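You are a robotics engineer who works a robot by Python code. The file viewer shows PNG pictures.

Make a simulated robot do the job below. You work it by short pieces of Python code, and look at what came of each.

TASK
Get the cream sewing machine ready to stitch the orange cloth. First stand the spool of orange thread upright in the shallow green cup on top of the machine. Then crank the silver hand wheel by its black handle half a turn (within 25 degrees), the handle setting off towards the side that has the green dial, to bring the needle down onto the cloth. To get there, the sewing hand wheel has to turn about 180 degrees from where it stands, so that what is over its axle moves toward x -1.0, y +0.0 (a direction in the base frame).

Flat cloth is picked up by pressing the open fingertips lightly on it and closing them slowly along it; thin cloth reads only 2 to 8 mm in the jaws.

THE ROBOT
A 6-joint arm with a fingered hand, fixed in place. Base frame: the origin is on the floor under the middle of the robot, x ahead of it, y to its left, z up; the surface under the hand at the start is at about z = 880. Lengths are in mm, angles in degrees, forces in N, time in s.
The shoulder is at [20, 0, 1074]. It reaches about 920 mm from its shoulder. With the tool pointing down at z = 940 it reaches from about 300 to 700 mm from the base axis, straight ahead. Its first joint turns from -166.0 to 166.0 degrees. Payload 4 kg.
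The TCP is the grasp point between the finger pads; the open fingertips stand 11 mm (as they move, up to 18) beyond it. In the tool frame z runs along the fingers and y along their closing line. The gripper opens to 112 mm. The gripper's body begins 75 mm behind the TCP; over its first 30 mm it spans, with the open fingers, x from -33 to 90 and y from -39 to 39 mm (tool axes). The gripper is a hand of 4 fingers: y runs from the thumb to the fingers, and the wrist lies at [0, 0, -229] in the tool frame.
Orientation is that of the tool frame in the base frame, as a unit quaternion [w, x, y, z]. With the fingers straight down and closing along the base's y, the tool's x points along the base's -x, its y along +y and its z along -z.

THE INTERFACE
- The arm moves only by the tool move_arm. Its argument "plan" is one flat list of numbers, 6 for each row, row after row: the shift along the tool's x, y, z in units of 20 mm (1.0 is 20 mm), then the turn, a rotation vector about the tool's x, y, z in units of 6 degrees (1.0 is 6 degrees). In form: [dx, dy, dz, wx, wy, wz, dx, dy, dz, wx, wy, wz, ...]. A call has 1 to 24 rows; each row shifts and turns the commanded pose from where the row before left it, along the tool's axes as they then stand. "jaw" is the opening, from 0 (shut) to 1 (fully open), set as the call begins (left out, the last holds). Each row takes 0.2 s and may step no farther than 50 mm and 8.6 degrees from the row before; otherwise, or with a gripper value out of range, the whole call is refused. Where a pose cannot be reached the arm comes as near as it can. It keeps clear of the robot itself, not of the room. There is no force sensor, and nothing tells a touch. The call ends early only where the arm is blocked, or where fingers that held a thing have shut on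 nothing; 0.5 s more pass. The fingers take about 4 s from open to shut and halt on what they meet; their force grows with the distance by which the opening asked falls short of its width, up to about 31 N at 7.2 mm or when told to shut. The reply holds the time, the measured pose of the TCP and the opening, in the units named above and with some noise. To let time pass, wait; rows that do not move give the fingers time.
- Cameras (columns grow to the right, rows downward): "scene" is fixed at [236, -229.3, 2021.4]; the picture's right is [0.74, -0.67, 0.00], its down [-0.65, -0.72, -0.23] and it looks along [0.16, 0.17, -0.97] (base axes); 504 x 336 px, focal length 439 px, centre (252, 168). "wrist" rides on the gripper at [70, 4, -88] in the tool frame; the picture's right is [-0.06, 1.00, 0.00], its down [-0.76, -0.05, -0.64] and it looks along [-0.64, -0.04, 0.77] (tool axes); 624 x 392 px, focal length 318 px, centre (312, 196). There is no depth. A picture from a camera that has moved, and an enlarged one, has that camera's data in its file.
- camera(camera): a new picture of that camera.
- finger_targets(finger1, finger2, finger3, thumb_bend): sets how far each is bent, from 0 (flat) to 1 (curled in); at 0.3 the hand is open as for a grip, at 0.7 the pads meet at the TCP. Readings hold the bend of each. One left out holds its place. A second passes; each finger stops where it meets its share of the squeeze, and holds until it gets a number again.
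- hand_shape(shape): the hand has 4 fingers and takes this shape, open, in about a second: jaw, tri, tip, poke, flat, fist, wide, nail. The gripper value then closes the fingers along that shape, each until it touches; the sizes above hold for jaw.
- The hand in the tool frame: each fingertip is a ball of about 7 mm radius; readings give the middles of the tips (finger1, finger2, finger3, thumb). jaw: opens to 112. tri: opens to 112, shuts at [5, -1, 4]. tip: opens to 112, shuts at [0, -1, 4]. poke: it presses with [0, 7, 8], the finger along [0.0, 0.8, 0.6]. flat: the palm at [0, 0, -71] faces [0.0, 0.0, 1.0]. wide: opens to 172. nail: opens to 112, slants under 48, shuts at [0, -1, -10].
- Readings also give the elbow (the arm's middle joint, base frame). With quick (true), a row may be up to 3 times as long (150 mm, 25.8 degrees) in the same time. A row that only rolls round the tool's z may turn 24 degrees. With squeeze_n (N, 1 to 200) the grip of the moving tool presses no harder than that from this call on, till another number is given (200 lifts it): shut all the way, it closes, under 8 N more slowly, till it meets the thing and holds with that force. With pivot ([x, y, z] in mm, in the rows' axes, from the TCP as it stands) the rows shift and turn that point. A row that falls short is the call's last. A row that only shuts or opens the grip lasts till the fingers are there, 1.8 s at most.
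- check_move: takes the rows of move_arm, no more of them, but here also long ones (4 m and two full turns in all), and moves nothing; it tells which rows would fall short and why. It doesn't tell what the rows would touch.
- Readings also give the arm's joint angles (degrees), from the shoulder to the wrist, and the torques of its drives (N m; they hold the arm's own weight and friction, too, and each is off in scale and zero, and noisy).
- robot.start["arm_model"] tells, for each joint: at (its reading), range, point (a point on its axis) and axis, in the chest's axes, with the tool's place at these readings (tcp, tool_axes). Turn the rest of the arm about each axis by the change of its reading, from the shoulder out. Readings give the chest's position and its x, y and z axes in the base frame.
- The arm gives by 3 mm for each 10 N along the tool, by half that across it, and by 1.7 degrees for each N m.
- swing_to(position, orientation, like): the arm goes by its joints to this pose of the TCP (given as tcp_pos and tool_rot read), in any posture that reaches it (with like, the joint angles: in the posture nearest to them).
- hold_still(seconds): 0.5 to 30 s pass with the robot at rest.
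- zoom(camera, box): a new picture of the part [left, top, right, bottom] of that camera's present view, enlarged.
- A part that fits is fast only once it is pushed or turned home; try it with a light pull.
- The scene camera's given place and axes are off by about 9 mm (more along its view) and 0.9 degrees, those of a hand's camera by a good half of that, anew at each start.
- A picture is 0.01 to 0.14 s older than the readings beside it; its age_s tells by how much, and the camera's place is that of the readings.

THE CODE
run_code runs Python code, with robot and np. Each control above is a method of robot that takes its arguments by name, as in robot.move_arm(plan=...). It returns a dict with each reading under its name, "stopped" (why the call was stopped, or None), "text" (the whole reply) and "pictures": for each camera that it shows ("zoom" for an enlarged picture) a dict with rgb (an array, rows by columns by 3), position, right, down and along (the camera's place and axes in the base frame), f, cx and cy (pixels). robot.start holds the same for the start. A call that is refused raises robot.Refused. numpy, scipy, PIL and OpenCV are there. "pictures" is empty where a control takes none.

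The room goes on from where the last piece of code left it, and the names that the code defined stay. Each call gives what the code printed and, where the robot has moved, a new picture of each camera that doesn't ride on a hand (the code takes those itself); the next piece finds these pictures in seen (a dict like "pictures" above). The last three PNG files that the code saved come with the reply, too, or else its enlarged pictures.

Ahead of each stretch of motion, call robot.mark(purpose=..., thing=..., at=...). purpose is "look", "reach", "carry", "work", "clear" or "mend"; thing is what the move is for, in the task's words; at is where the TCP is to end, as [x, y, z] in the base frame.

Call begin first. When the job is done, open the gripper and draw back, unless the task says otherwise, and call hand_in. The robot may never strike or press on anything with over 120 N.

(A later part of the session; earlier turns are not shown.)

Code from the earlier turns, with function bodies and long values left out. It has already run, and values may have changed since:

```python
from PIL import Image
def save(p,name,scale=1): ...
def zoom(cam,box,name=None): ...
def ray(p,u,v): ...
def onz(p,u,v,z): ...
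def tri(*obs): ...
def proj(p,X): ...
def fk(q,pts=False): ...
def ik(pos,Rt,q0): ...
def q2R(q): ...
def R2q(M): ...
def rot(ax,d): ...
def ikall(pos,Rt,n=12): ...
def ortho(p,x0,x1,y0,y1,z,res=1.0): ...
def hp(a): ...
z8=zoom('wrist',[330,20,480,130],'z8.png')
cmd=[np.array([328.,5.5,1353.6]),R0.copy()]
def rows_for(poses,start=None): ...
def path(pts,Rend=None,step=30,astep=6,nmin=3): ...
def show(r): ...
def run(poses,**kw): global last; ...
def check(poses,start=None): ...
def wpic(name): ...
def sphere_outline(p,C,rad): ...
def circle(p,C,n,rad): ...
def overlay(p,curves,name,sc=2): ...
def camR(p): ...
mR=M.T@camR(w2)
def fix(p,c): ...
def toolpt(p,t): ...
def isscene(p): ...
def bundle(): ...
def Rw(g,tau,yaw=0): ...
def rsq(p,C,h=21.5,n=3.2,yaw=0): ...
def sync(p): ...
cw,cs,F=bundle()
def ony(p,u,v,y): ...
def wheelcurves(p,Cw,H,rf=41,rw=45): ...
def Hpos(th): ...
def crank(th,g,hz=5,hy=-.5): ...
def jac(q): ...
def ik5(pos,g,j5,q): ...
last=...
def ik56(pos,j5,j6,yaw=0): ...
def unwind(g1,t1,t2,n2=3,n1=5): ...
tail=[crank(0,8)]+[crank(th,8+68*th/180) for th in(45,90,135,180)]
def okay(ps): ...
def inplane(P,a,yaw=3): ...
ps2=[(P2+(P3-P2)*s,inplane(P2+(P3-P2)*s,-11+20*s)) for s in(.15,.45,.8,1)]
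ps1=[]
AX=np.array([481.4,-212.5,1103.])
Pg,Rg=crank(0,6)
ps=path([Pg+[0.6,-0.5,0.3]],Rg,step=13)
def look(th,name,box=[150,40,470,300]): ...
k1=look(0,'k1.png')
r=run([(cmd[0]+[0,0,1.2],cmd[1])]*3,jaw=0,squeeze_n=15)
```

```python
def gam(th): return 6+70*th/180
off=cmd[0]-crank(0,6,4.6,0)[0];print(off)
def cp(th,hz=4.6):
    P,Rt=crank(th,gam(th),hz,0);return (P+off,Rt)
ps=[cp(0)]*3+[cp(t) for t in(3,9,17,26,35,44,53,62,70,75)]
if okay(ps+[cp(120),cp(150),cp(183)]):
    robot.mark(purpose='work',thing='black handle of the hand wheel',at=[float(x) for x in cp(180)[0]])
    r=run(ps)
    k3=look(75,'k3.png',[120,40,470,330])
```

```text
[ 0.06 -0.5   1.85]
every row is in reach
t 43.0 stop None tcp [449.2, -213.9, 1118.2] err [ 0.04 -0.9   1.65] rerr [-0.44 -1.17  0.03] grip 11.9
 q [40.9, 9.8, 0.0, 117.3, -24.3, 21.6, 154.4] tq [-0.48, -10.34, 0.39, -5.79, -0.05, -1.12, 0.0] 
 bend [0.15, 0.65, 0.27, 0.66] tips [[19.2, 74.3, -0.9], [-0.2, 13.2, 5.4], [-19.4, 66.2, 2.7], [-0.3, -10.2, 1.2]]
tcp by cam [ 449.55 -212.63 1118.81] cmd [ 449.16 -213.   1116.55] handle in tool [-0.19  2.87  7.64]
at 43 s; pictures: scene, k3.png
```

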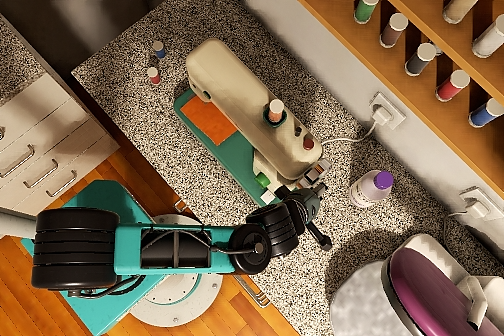

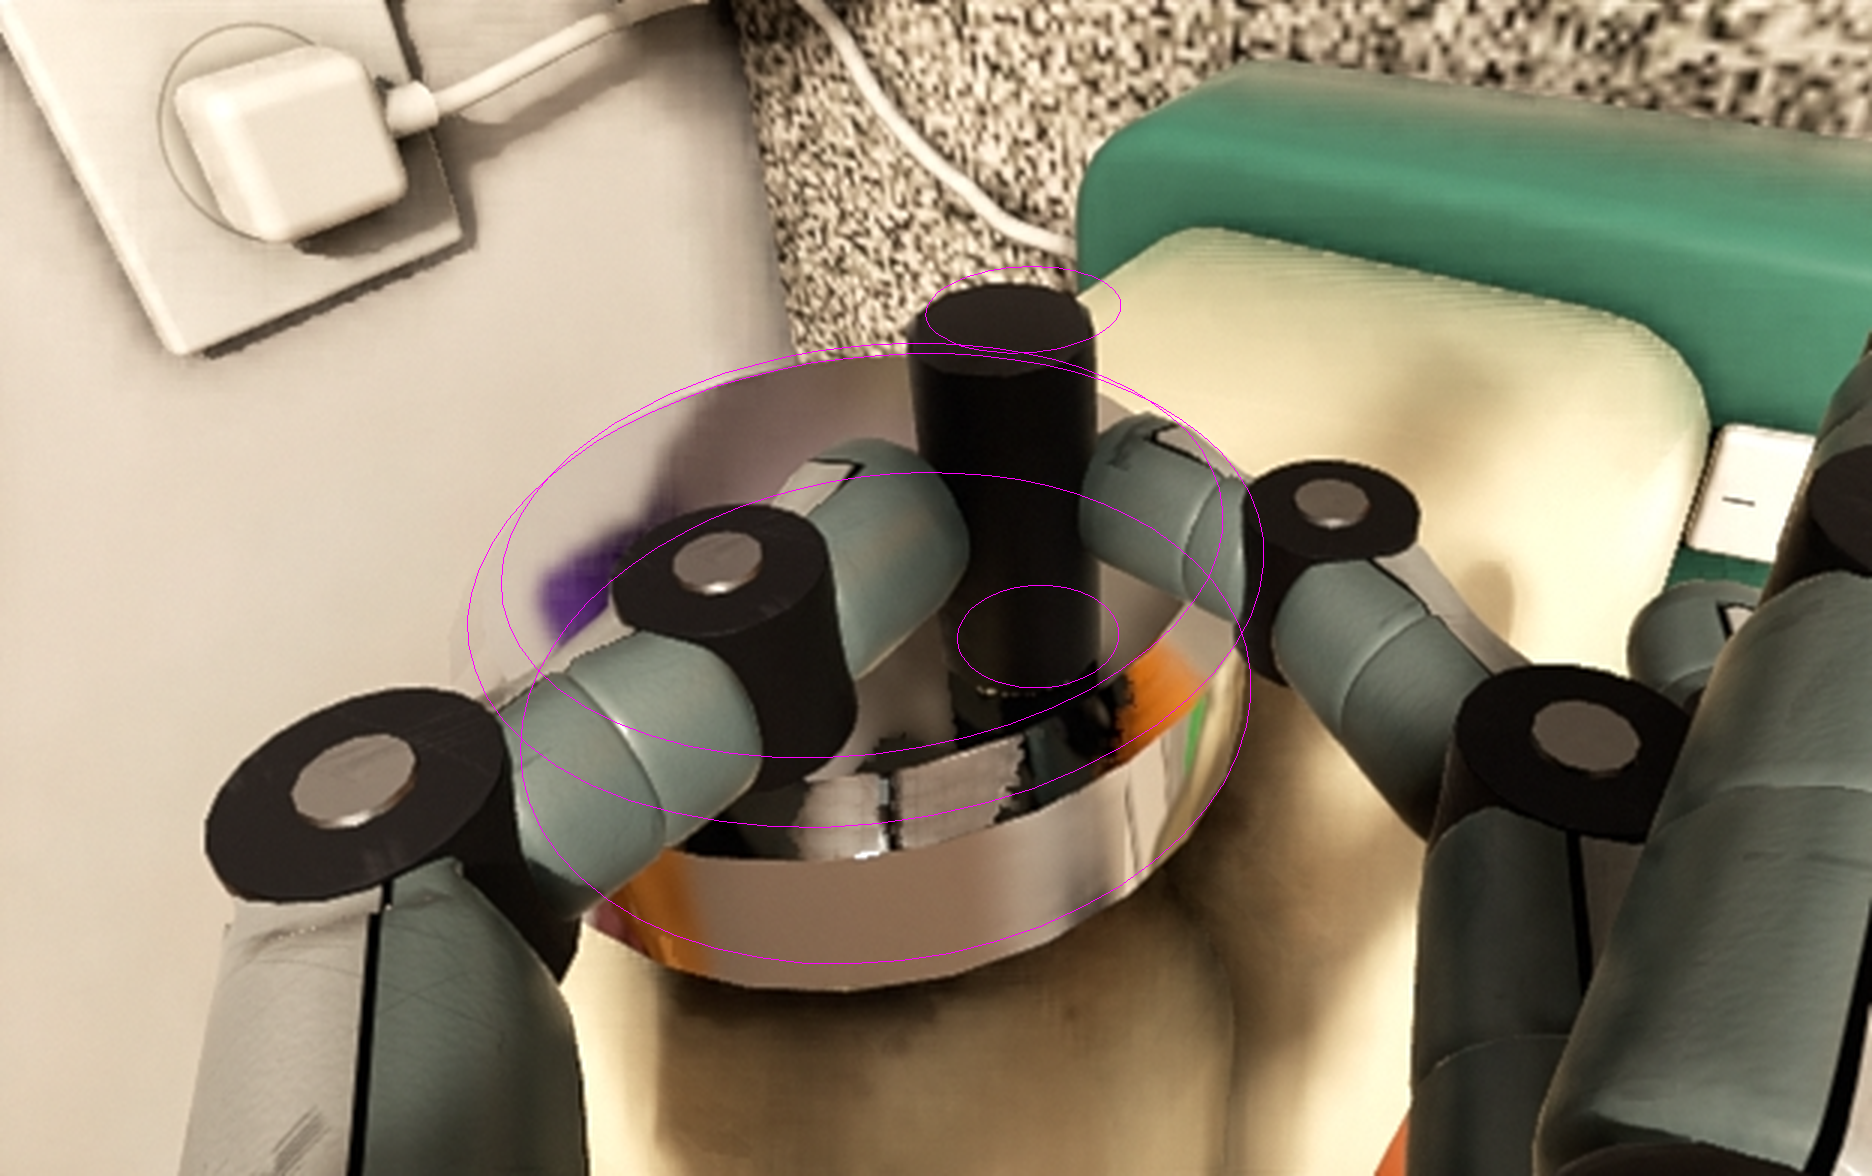

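```python
import time
r_=robot.camera(camera='wrist');print(r_['text']);time.sleep(1)
r_=robot.camera(camera='wrist');print(r_['text']);save(r_['pictures']['wrist'],'w14.png',2)
k4=look(72,'k4.png',[220,80,400,290])
print(r['text'])
```

```text
taken
taken
tcp by cam [ 449.35 -212.63 1118.63] cmd [ 449.16 -213.   1116.55] handle in tool [-0.18  1.32  6.64]
clock: 43.0
tcp_pos: [449.2, -213.9, 1118.2]
tool_rot: [-0.218, 0.673, -0.671, 0.223]
grip_width: 11.9
shape: tip
bend: [0.15, 0.65, 0.27, 0.66]
fingertips: [[19.2, 74.3, -0.9], [-0.2, 13.2, 5.4], [-19.4, 66.2, 2.7], [-0.3, -10.2, 1.2]]
joint angles: [40.9, 9.8, 0.0, 117.3, -24.3, 21.6, 154.4]
joint torques: [-0.48, -10.34, 0.39, -5.79, -0.05, -1.12, 0.0]
elbow: [98.3, -68.3, 1454.9]
joints allow a turn about the tool's z of: [10.0, -320.0]
chest position: [-1.1, -0.0, 1075.0]
chest axes: [[1.0, 0.0, 0.0002], [0.0, 1.0, -0.0001], [-0.0002, 0.0001, 1.0]]
at 43 s; pictures: w14.png, k4.png
```

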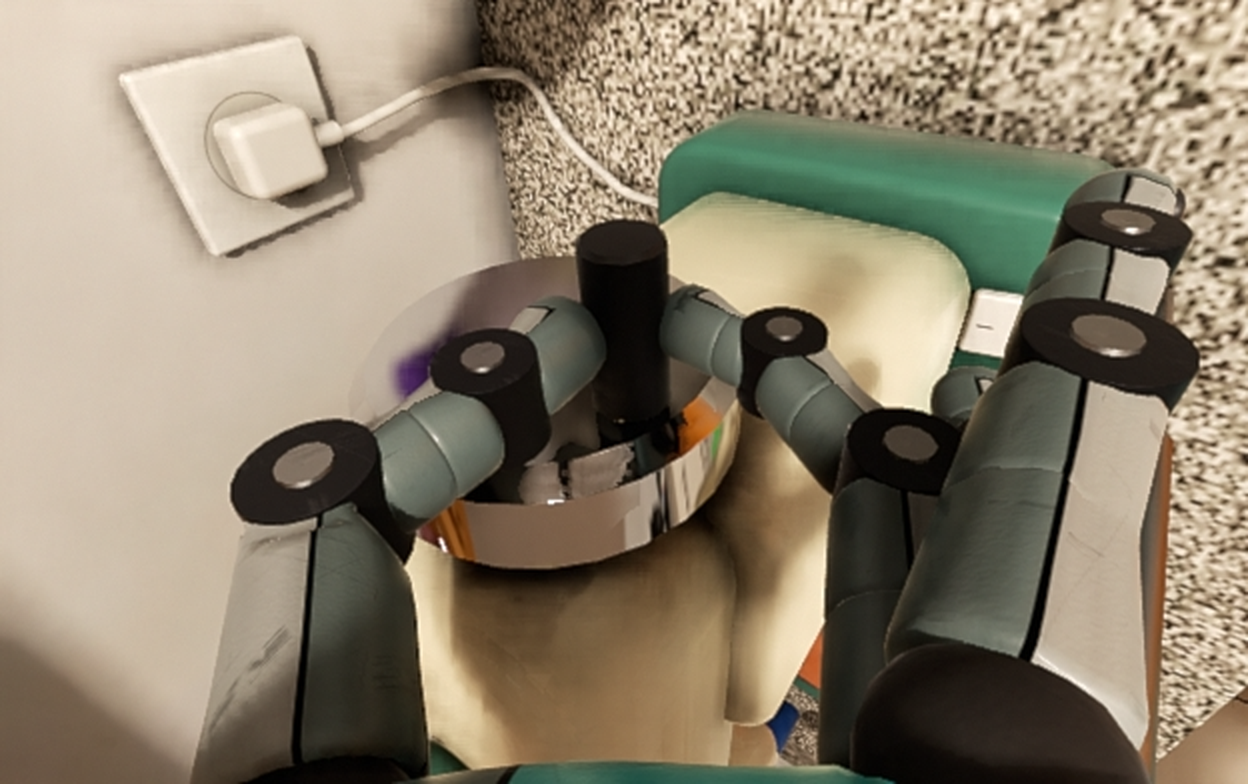

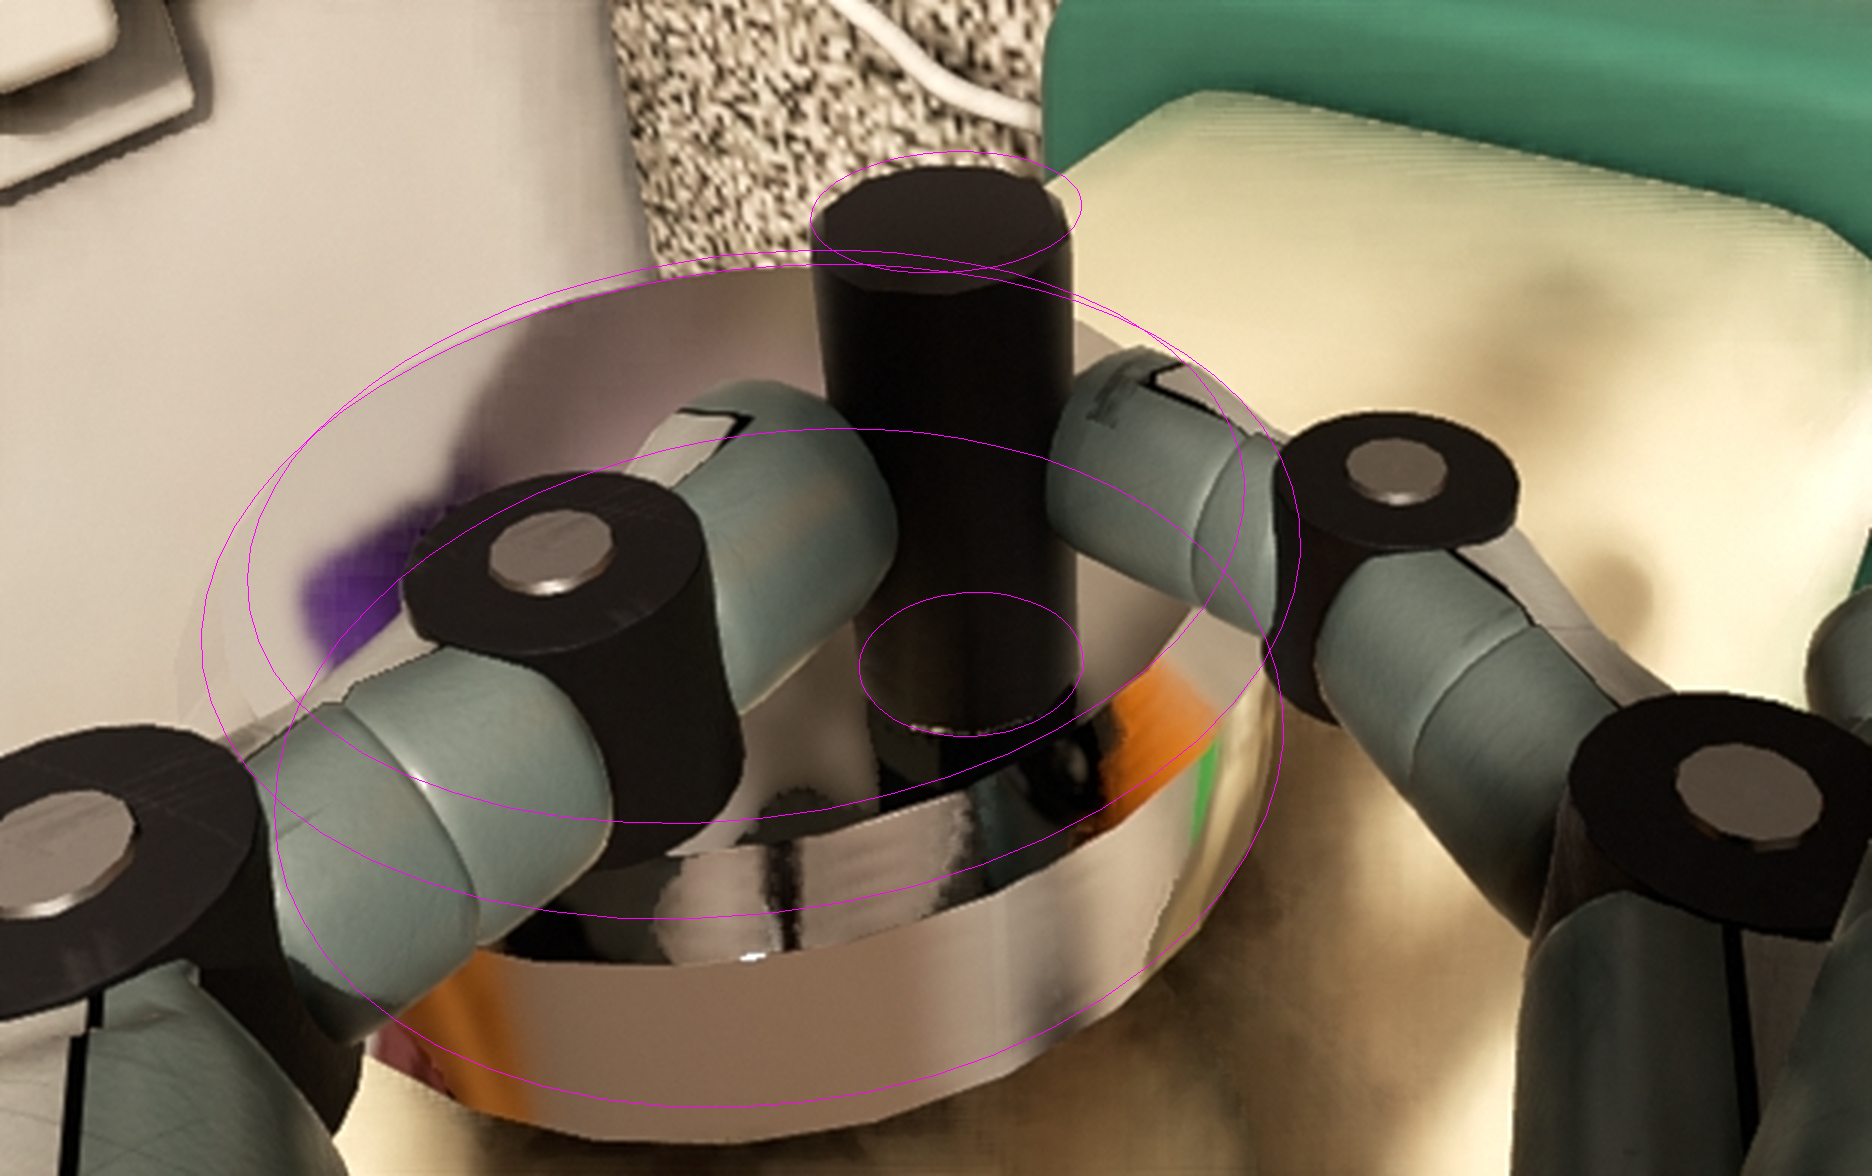

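```python
r=run([cp(t) for t in(79,86,95,104,113,122,129,133)])
k5=look(130,'k5.png',[120,40,500,330])
```

```text
t 45.5 stop stopped in row 8: the held thing left the tool; the commanded pose is now the measured one tcp [456.1, -213.7, 1085.1] err [ 0.98 -0.7  -1.26] rerr [-0.32 -0.88 -0.09] grip 1.2
 q [50.8, 17.2, 0.0, 134.2, -42.6, -13.0, 135.5] tq [-1.32, -13.2, 0.5, -4.0, -1.01, -0.53, 0.05] 
 bend [0.05, 0.69, 0.04, 0.7] tips [[19.4, 83.7, -6.6], [0.3, 8.9, 3.9], [-19.0, 84.3, -8.7], [-0.4, -5.7, 2.7]]
clock: 45.5
tcp_pos: [456.1, -213.7, 1085.1]
tool_rot: [-0.344, 0.617, -0.616, 0.348]
grip_width: 1.2
shape: tip
bend: [0.05, 0.69, 0.04, 0.7]
fingertips: [[19.4, 83.7, -6.6], [0.3, 8.9, 3.9], [-19.0, 84.3, -8.7], [-0.4, -5.7, 2.7]]
joint angles: [50.8, 17.2, 0.0, 134.2, -42.6, -13.0, 135.5]
joint torques: [-1.32, -13.2, 0.5, -4.0, -1.01, -0.53, 0.05]
elbow: [115.2, -115.5, 1433.2]
joints allow a turn about the tool's z of: [30.0, -300.0]
chest position: [-0.9, -0.1, 1075.0]
chest axes: [[1.0, 0.0, 0.0], [0.0, 1.0, 0.0], [0.0, 0.0, 1.0]]
stopped in row 8: the held thing left the tool; the commanded pose is now the measured one
tcp by cam [ 458.03 -213.81 1085.73] cmd [ 455.12 -213.   1086.36] handle in tool [-1.32  2.17  1.16]
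at 45 s; pictures: scene, k5.png
```

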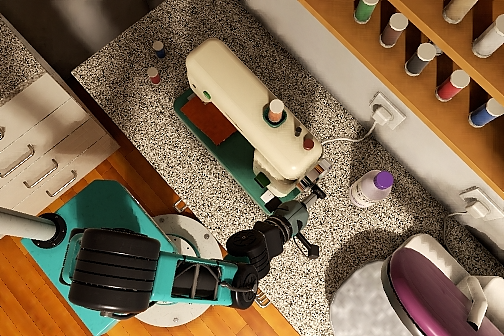

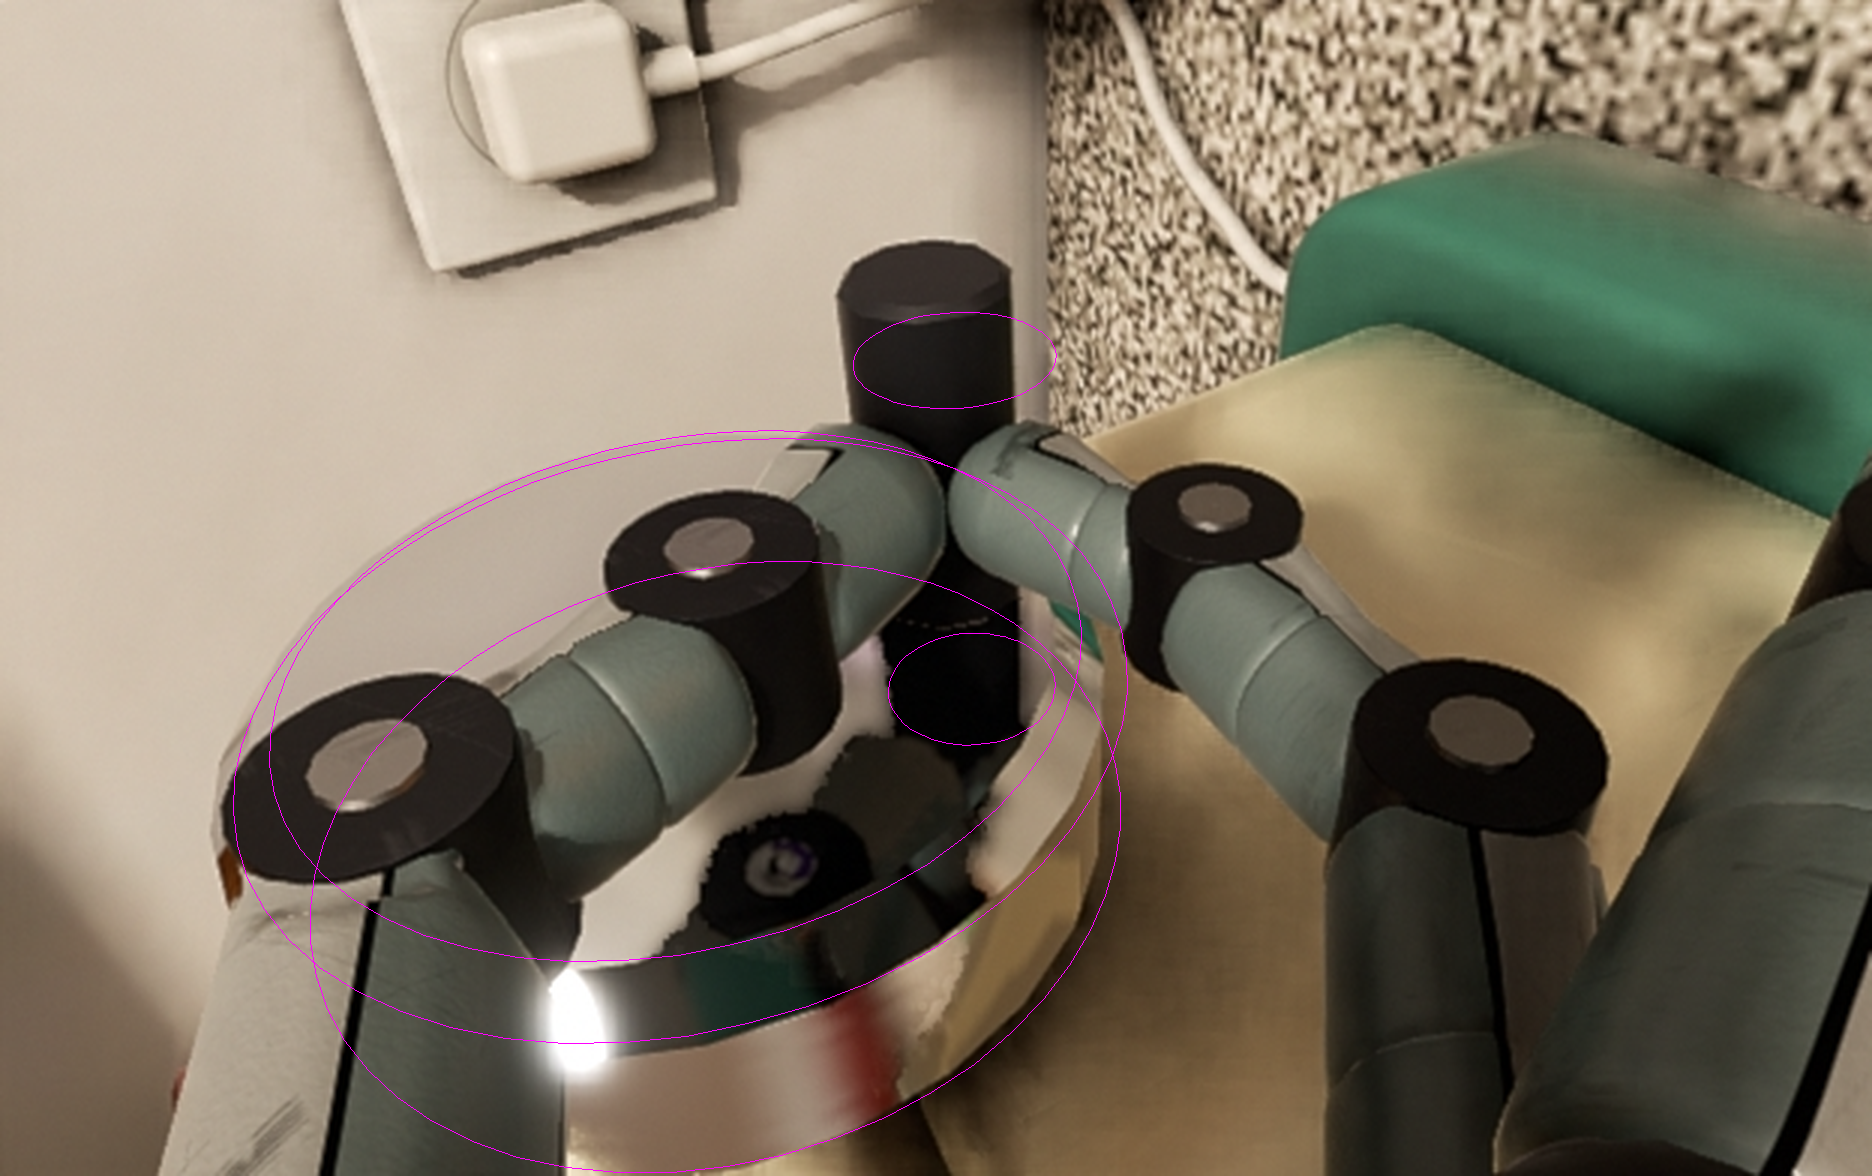

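```python
def ang(p,u,v,y=-228.3):
    P=ony(p,u,v,y);d=P-AX;return P,np.degrees(np.arctan2(-d[0],d[2]))%360,np.hypot(d[0],d[2])
print(ang(k1,933/3,378/3));print(ang(k3,1003/3,316/3));print(ang(k5,925/3,273/3))
m1=zoom('scene',[290,155,345,205]);mf=fix(m1,cs)
overlay(mf,[circle(mf,[Hpos(t)[0],-229,Hpos(t)[2]],[0,1,0],8) for t in(155,180)],'m1.png')
```

```text
(array([ 481.35, -228.3 , 1133.36]), np.float64(0.08635022771223487), np.float64(30.361781807146475))
(array([ 453.13, -228.3 , 1111.92]), np.float64(72.48068843669103), np.float64(29.645129988916175))
(array([ 474.36, -228.3 , 1076.15]), np.float64(165.29750725110773), np.float64(27.755866765541263))
None (336, 504, 3) {'position': array([ 236. , -229.3, 2021.4]), 'right': array([ 0.74, -0.67,  0.  ]), 'down': array([-0.65, -0.72, -0.23]), 'along': array([ 0.16,  0.17, -0.97]), 'f': 2952.0, 'cx': -188.2, 'cy': 87.4, 'age_s': 0.09}
at 45 s; pictures: m1.png
```

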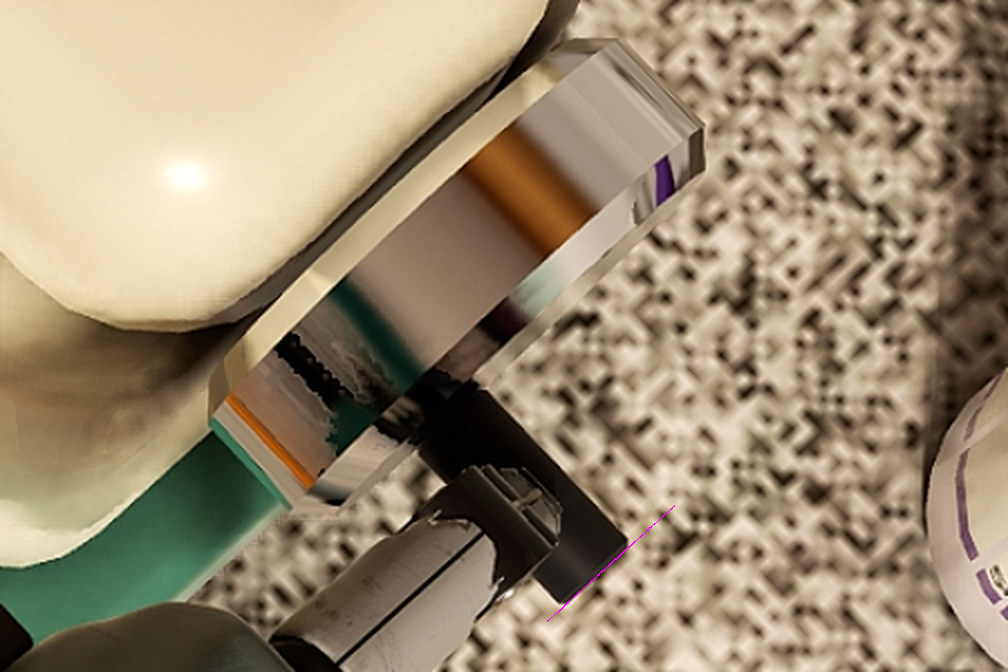

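```python
def sang(p,u,v):
    ts=np.arange(100,260,.5);return ts[np.argmin([np.linalg.norm(proj(p,[Hpos(t)[0],-228.5,Hpos(t)[2]])-[u,v]) for t in ts])]
th=sang(mf,597/2,572/2);print(th)
cmd[1]=q2R(last['tool_rot']);cmd[0]=np.array([457.1,-213.7,1085.4])
rel=cmd[0]-Hpos(th);M0=cmd[1]
ps=[(Hpos(th+(182-th)*s)+rot('y',-12*s)@rel,rot('y',-12*s)@M0) for s in(.15,.4,.65,.88,1)]
print(ps[-1][0],ik(*ps[-1],last['joint angles']))
if okay(ps):
    robot.mark(purpose='work',thing='black handle of the hand wheel',at=[float(x) for x in ps[-1][0]])
    r=run(ps)
    k6=look(180,'k6.png',[120,40,500,330])
    m2=zoom('scene',[290,155,345,205]);mf=fix(m2,cs)
    overlay(mf,[circle(mf,[Hpos(t)[0],-229,Hpos(t)[2]],[0,1,0],8) for t in(180,)],'m2.png')
```

```text
162.5
[ 465.3  -213.7  1080.61] (array([ 55.24,  26.87,   0.  , 139.81, -59.9 , -26.75, 116.51]), np.float64(3.7389225367314026e-13))
every row is in reach
t 47.0 stop None tcp [464.4, -214.2, 1080.6] err [-0.9  -0.5  -0.01] rerr [-0.01  0.12  0.03] grip 0.0
 q [55.5, 26.9, 0.0, 139.9, -60.1, -26.5, 116.1] tq [-0.62, -14.38, 0.56, -2.57, -1.59, -0.48, 0.02] 
 bend [0.1, 0.71, 0.11, 0.71] tips [[19.0, 79.4, -3.9], [-0.6, 4.7, 4.3], [-18.5, 79.5, -3.5], [0.2, -5.8, 2.1]]
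tcp by cam [ 464.67 -213.1  1081.03] cmd [ 465.3  -213.7  1080.61] handle in tool [-0.67  2.64 18.68]
None (336, 504, 3) {'position': array([ 236. , -229.3, 2021.4]), 'right': array([ 0.74, -0.67,  0.  ]), 'down': array([-0.65, -0.72, -0.23]), 'along': array([ 0.16,  0.17, -0.97]), 'f': 2952.0, 'cx': -188.2, 'cy': 87.4, 'age_s': 0.059}
at 47 s; pictures: scene, k6.png, m2.png
```

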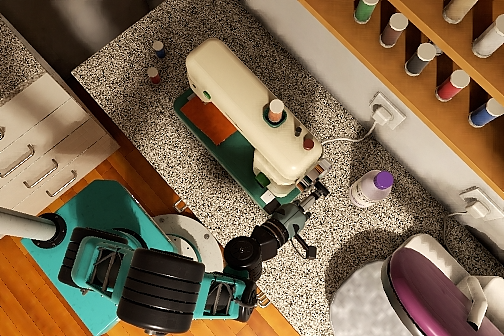

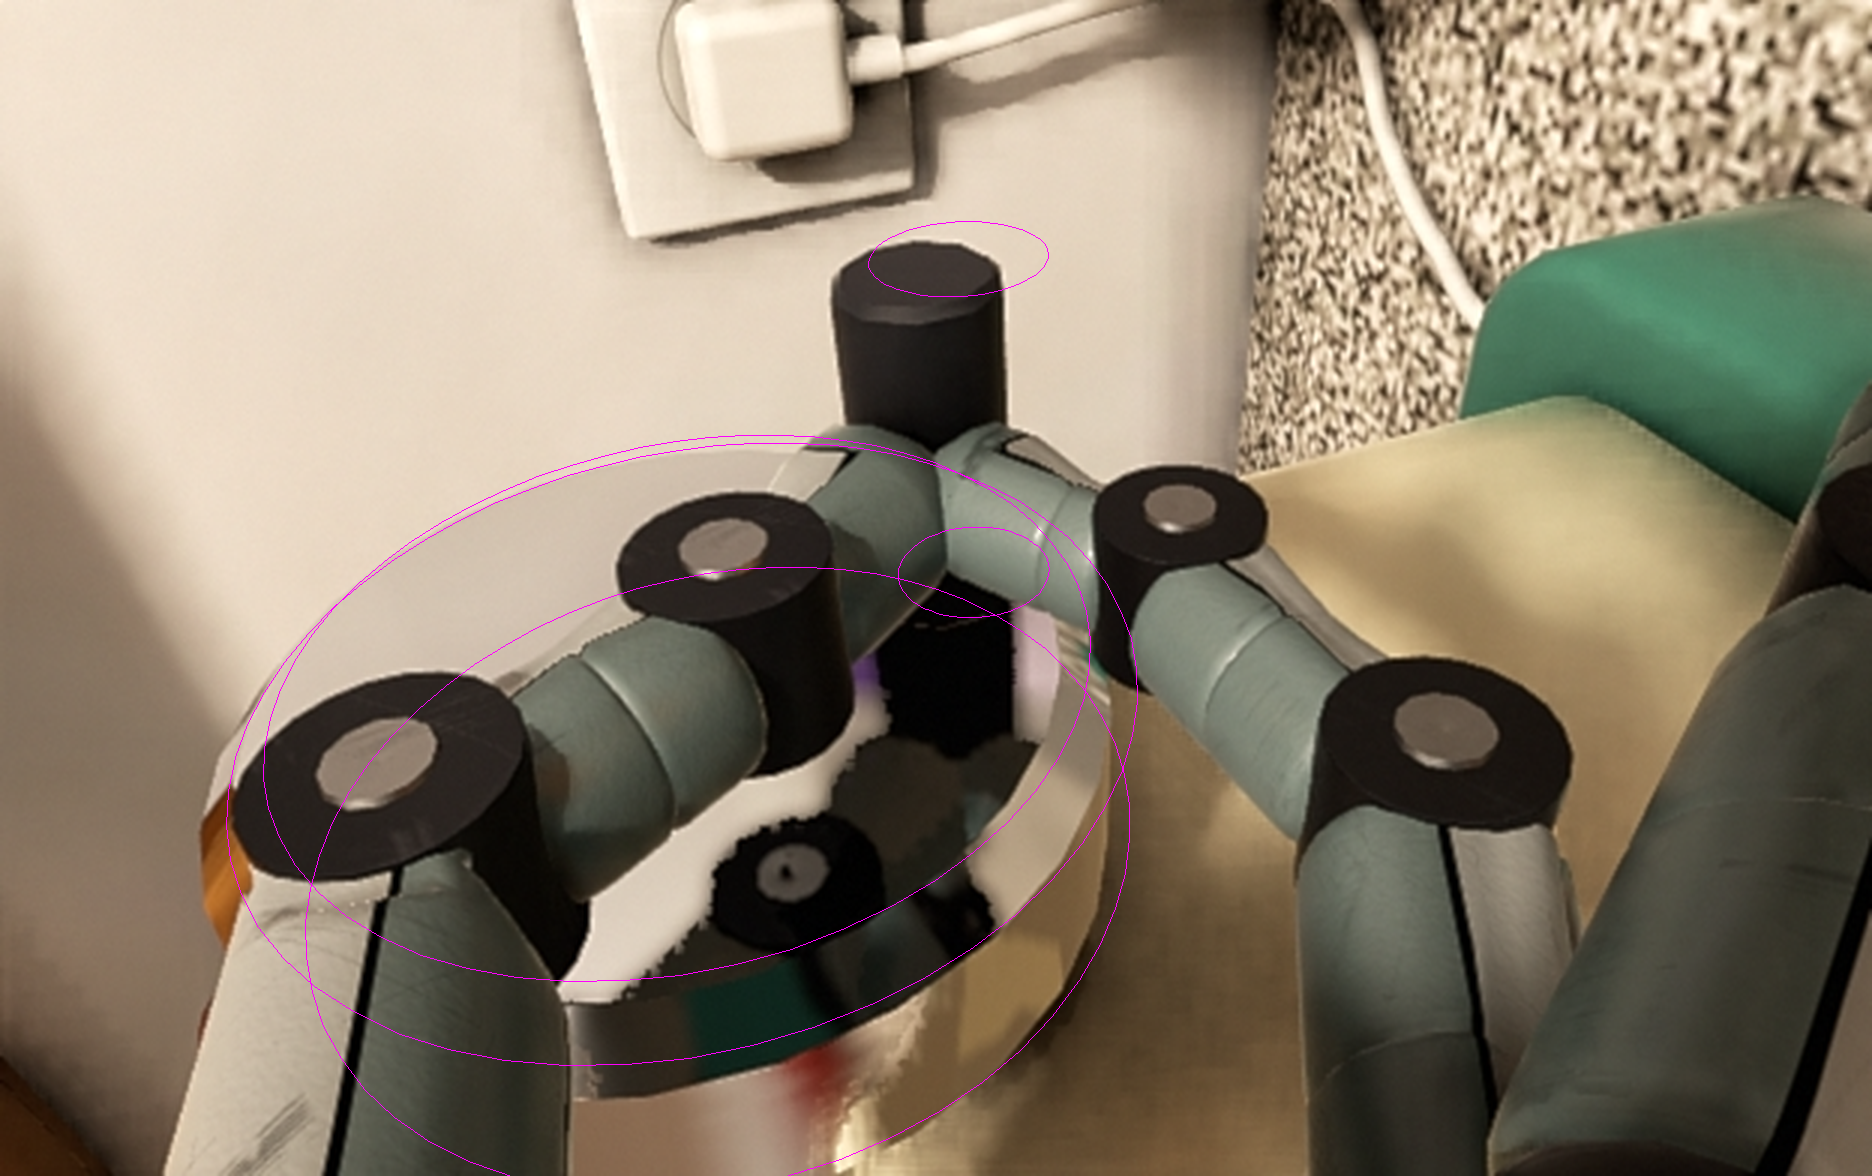

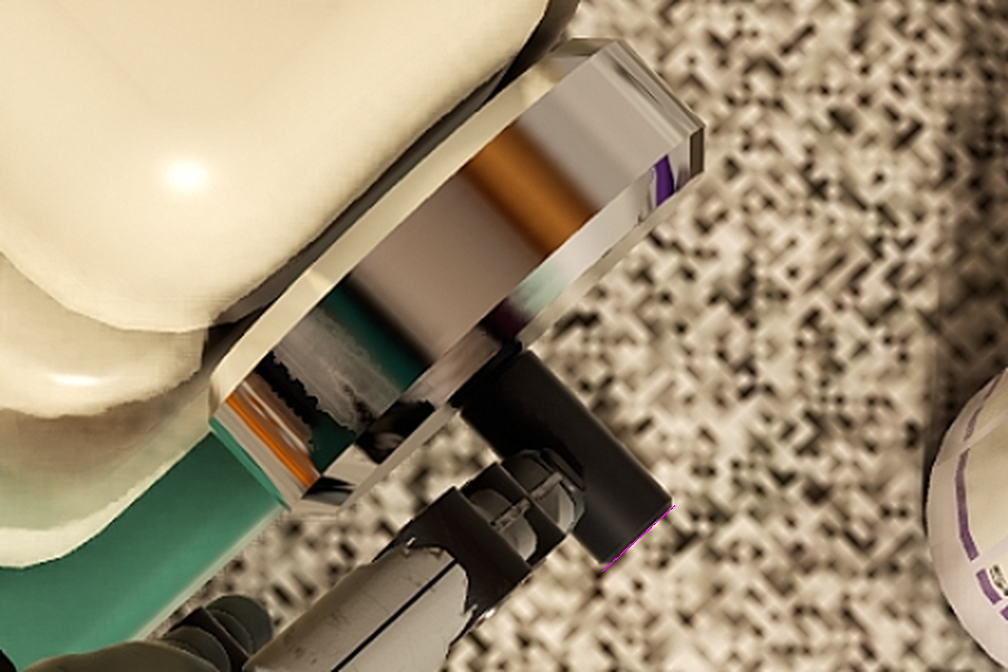

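```python
print(sang(mf,640/2,537/2))
Pe=np.array([420,-250,1150.])
ps=path([[447,-218,1089],Pe],Rw(52,0),step=20)
print(len(ps),ik(*ps[-1],last['joint angles']),ik(*ps[1],last['joint angles']))
if okay(ps):
    robot.mark(purpose='clear',thing='black handle of the hand wheel',at=[420,-250,1150])
    r=run(ps,jaw=1)
    w15=wpic('w15.png')
    m3=zoom('scene',[290,155,345,205]);mf=fix(m3,cs)
    overlay(mf,[circle(mf,[Hpos(t)[0],-229,Hpos(t)[2]],[0,1,0],8) for t in(180,)],'m3.png')
    m4=zoom('scene',[135,25,405,225]);save(m4,'m4.png',3)
```

```text
180.5
7 (array([ 57.79,   8.72,   0.  , 123.57, -42.61,   9.95, 144.7 ]), np.float64(3.87713815377877e-13)) (array([ 57.02,  20.99,   0.  , 139.11, -54.24, -19.43, 123.19]), np.float64(8.246767232773055e-12))
every row is in reach
t 48.9 stop None tcp [417.3, -251.1, 1150.1] err [-2.7 -1.1  0.1] rerr [ 0.11 -0.08 -0.04] grip 111.6
 q [58.2, 8.6, 0.0, 123.7, -42.9, 10.2, 144.5] tq [-1.11, -10.48, 0.54, -4.7, -0.81, -0.71, -0.01] 
 bend [0.05, 0.3, 0.01, 0.3] tips [[19.4, 82.6, -6.9], [0.3, 63.1, 3.9], [-19.4, 86.3, -9.8], [-0.7, -63.6, 2.1]]
None (336, 504, 3) {'position': array([ 236. , -229.3, 2021.4]), 'right': array([ 0.74, -0.67,  0.  ]), 'down': array([-0.65, -0.72, -0.23]), 'along': array([ 0.16,  0.17, -0.97]), 'f': 2952.0, 'cx': -188.2, 'cy': 87.4, 'age_s': 0.094}
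None (336, 504, 3) {'position': array([ 236. , -229.3, 2021.4]), 'right': array([ 0.74, -0.67,  0.  ]), 'down': array([-0.65, -0.72, -0.23]), 'along': array([ 0.16,  0.17, -0.97]), 'f': 738.0, 'cx': 221.8, 'cy': 240.2, 'age_s': 0.094}
at 49 s; pictures: scene, w15.png, m3.png, m4.png
```

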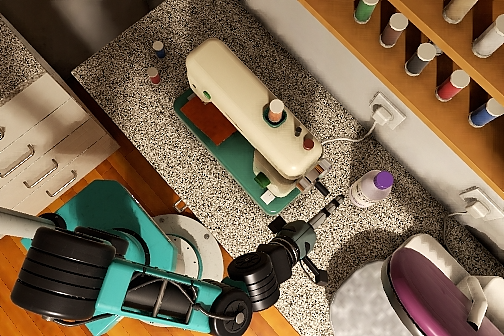

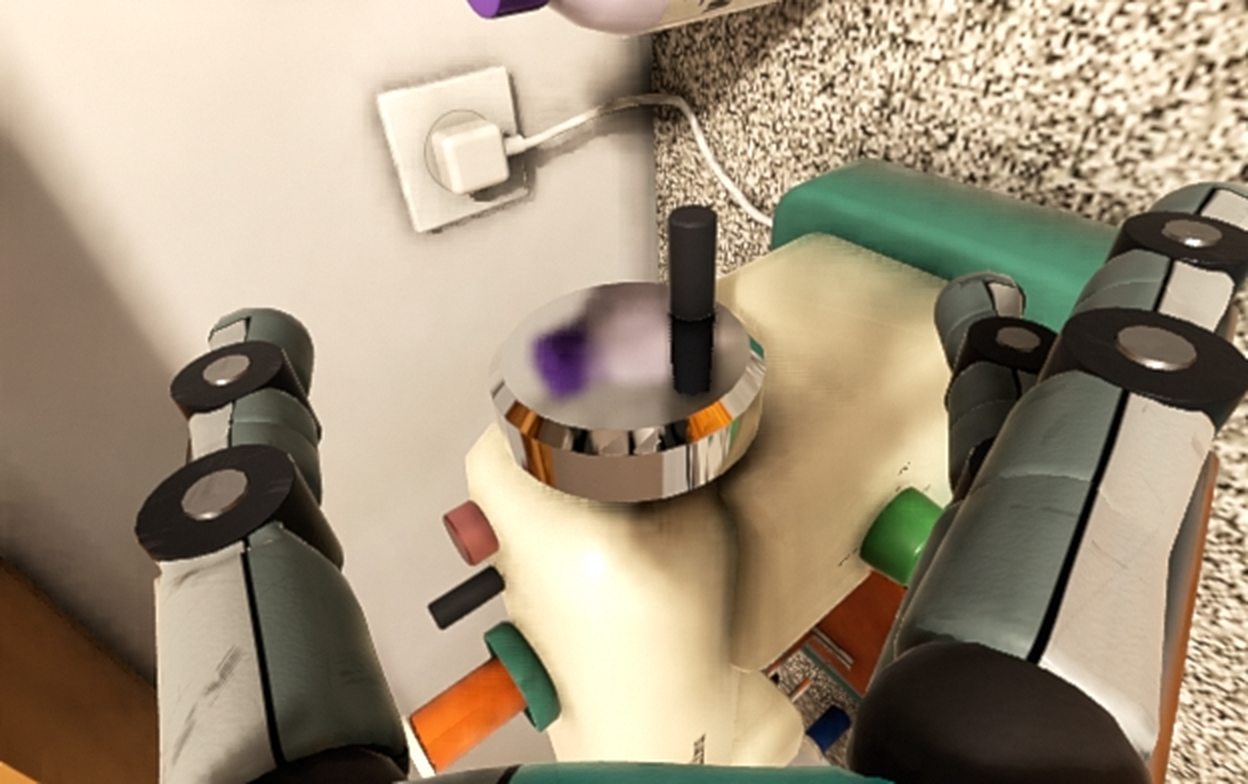

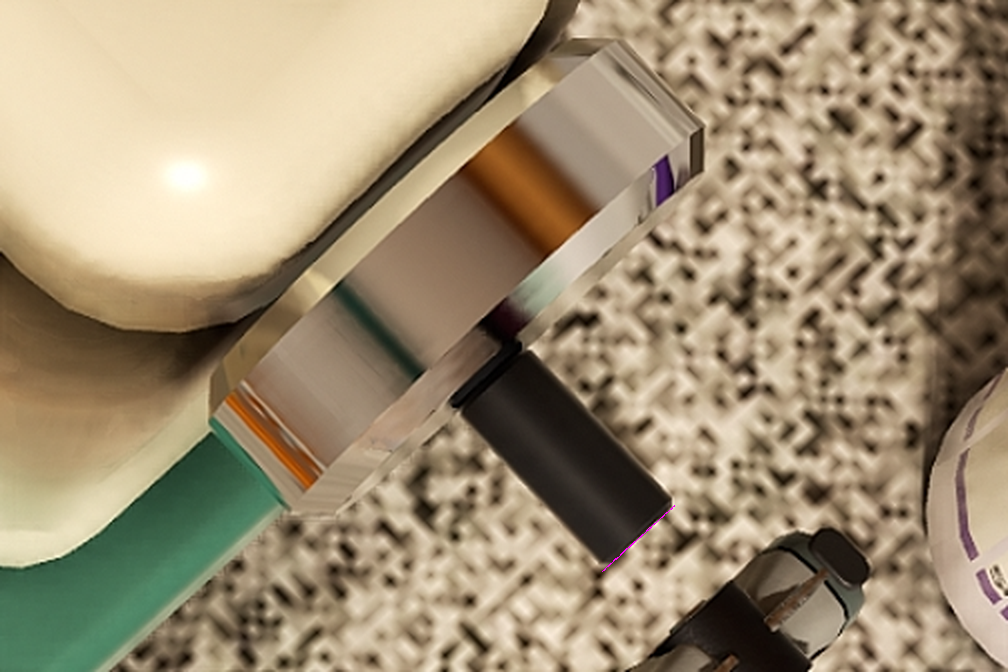

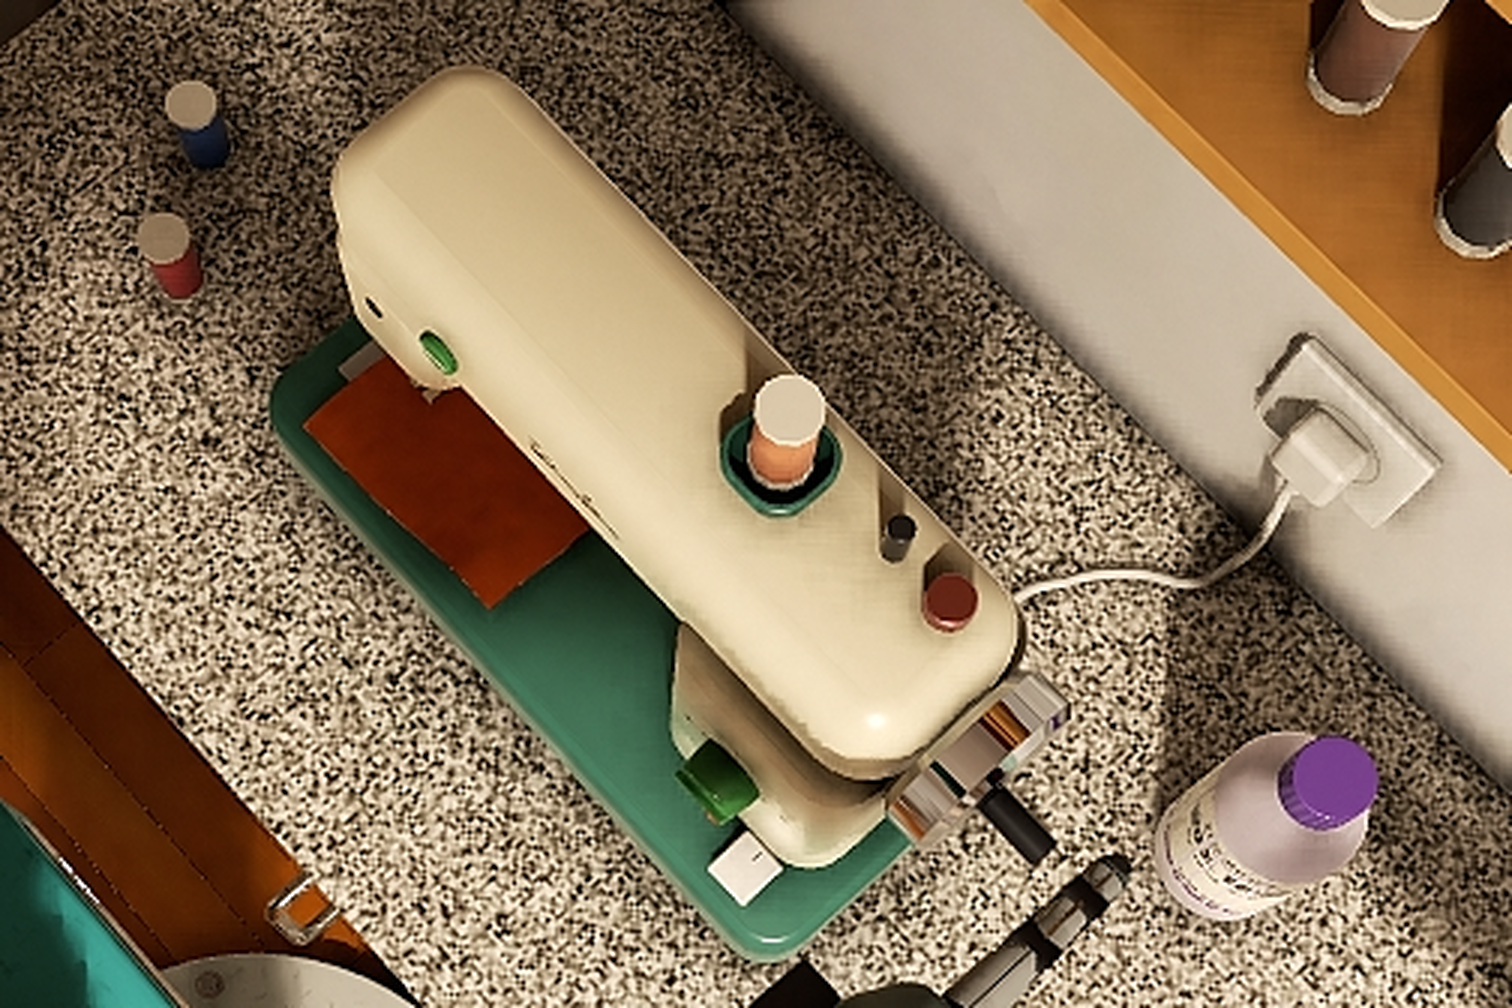

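```python
n1=zoom('wrist',[355,300,459,375]);im=(255*(np.asarray(n1['rgb'])/255.)**.7).astype(np.uint8)
Image.fromarray(im).resize((1248,784),Image.LANCZOS).save('n1.png')
print(ang(fix(w15,cw),692/2,215/2))
```

```text
None (392, 624, 3) {'position': array([ 346.7, -319.7, 1201. ]), 'right': array([-0.61,  0.06, -0.79]), 'down': array([-0.48,  0.77,  0.43]), 'along': array([ 0.63,  0.64, -0.44]), 'f': 1662.7, 'cx': -184.5, 'cy': -543.6, 'age_s': 0.048}
(array([ 482.69, -228.3 , 1074.98]), np.float64(182.6345651979785), np.float64(28.04808883818552))
at 49 s; pictures: n1.png
```

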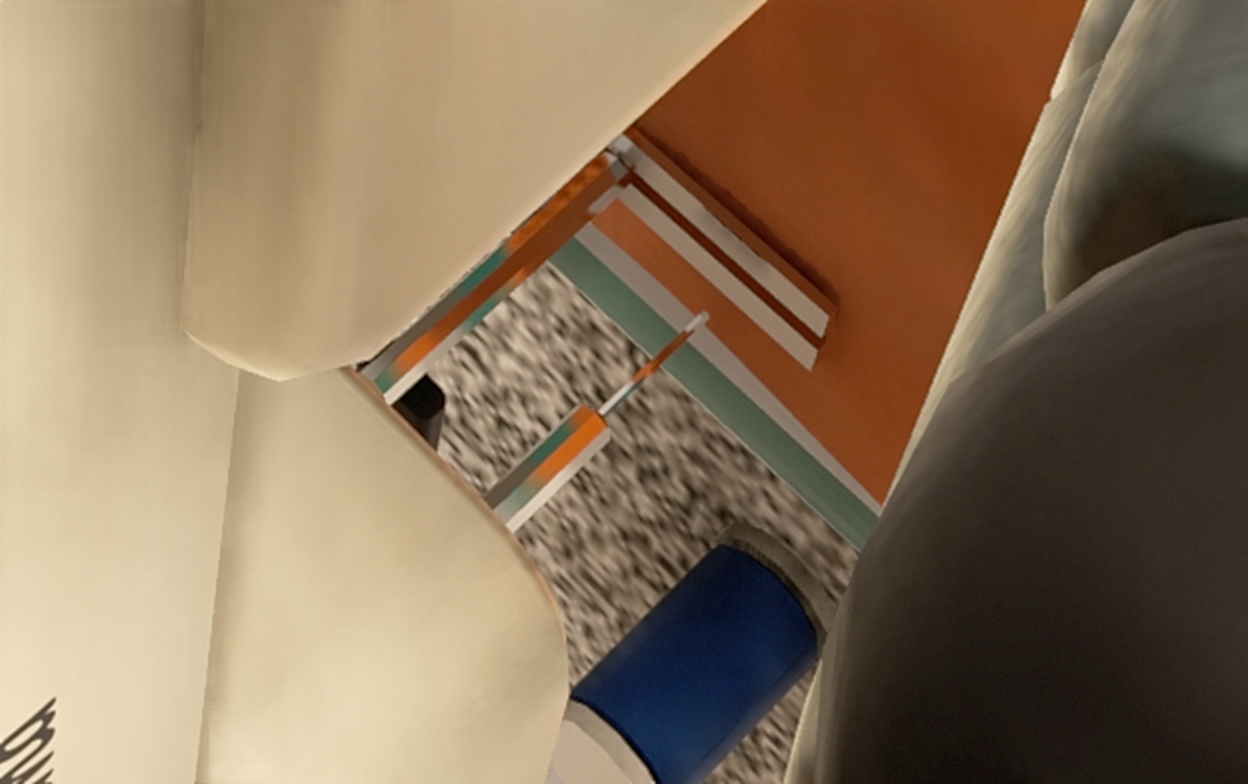

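```python
nf=fix(n1,cw)
toe,res=tri((nf,822/2,342/2),(fix(z8,cw),354,187));print(toe,res)
print('needle tip',ony(nf,706/2,316/2,toe[1]),'foot top',ony(nf,822/2,342/2,toe[1]),'cloth',F['cloth'][2])
```

```text
[442.5 162.8 941.2] [0.7, 0.7]
needle tip [456.19 162.8  950.96] foot top [443.17 162.8  941.39] cloth 944.5762083758727
at 49 s; pictures: none, as the robot has not moved
```

Request:
hand_in()

```text
Handed in.
```

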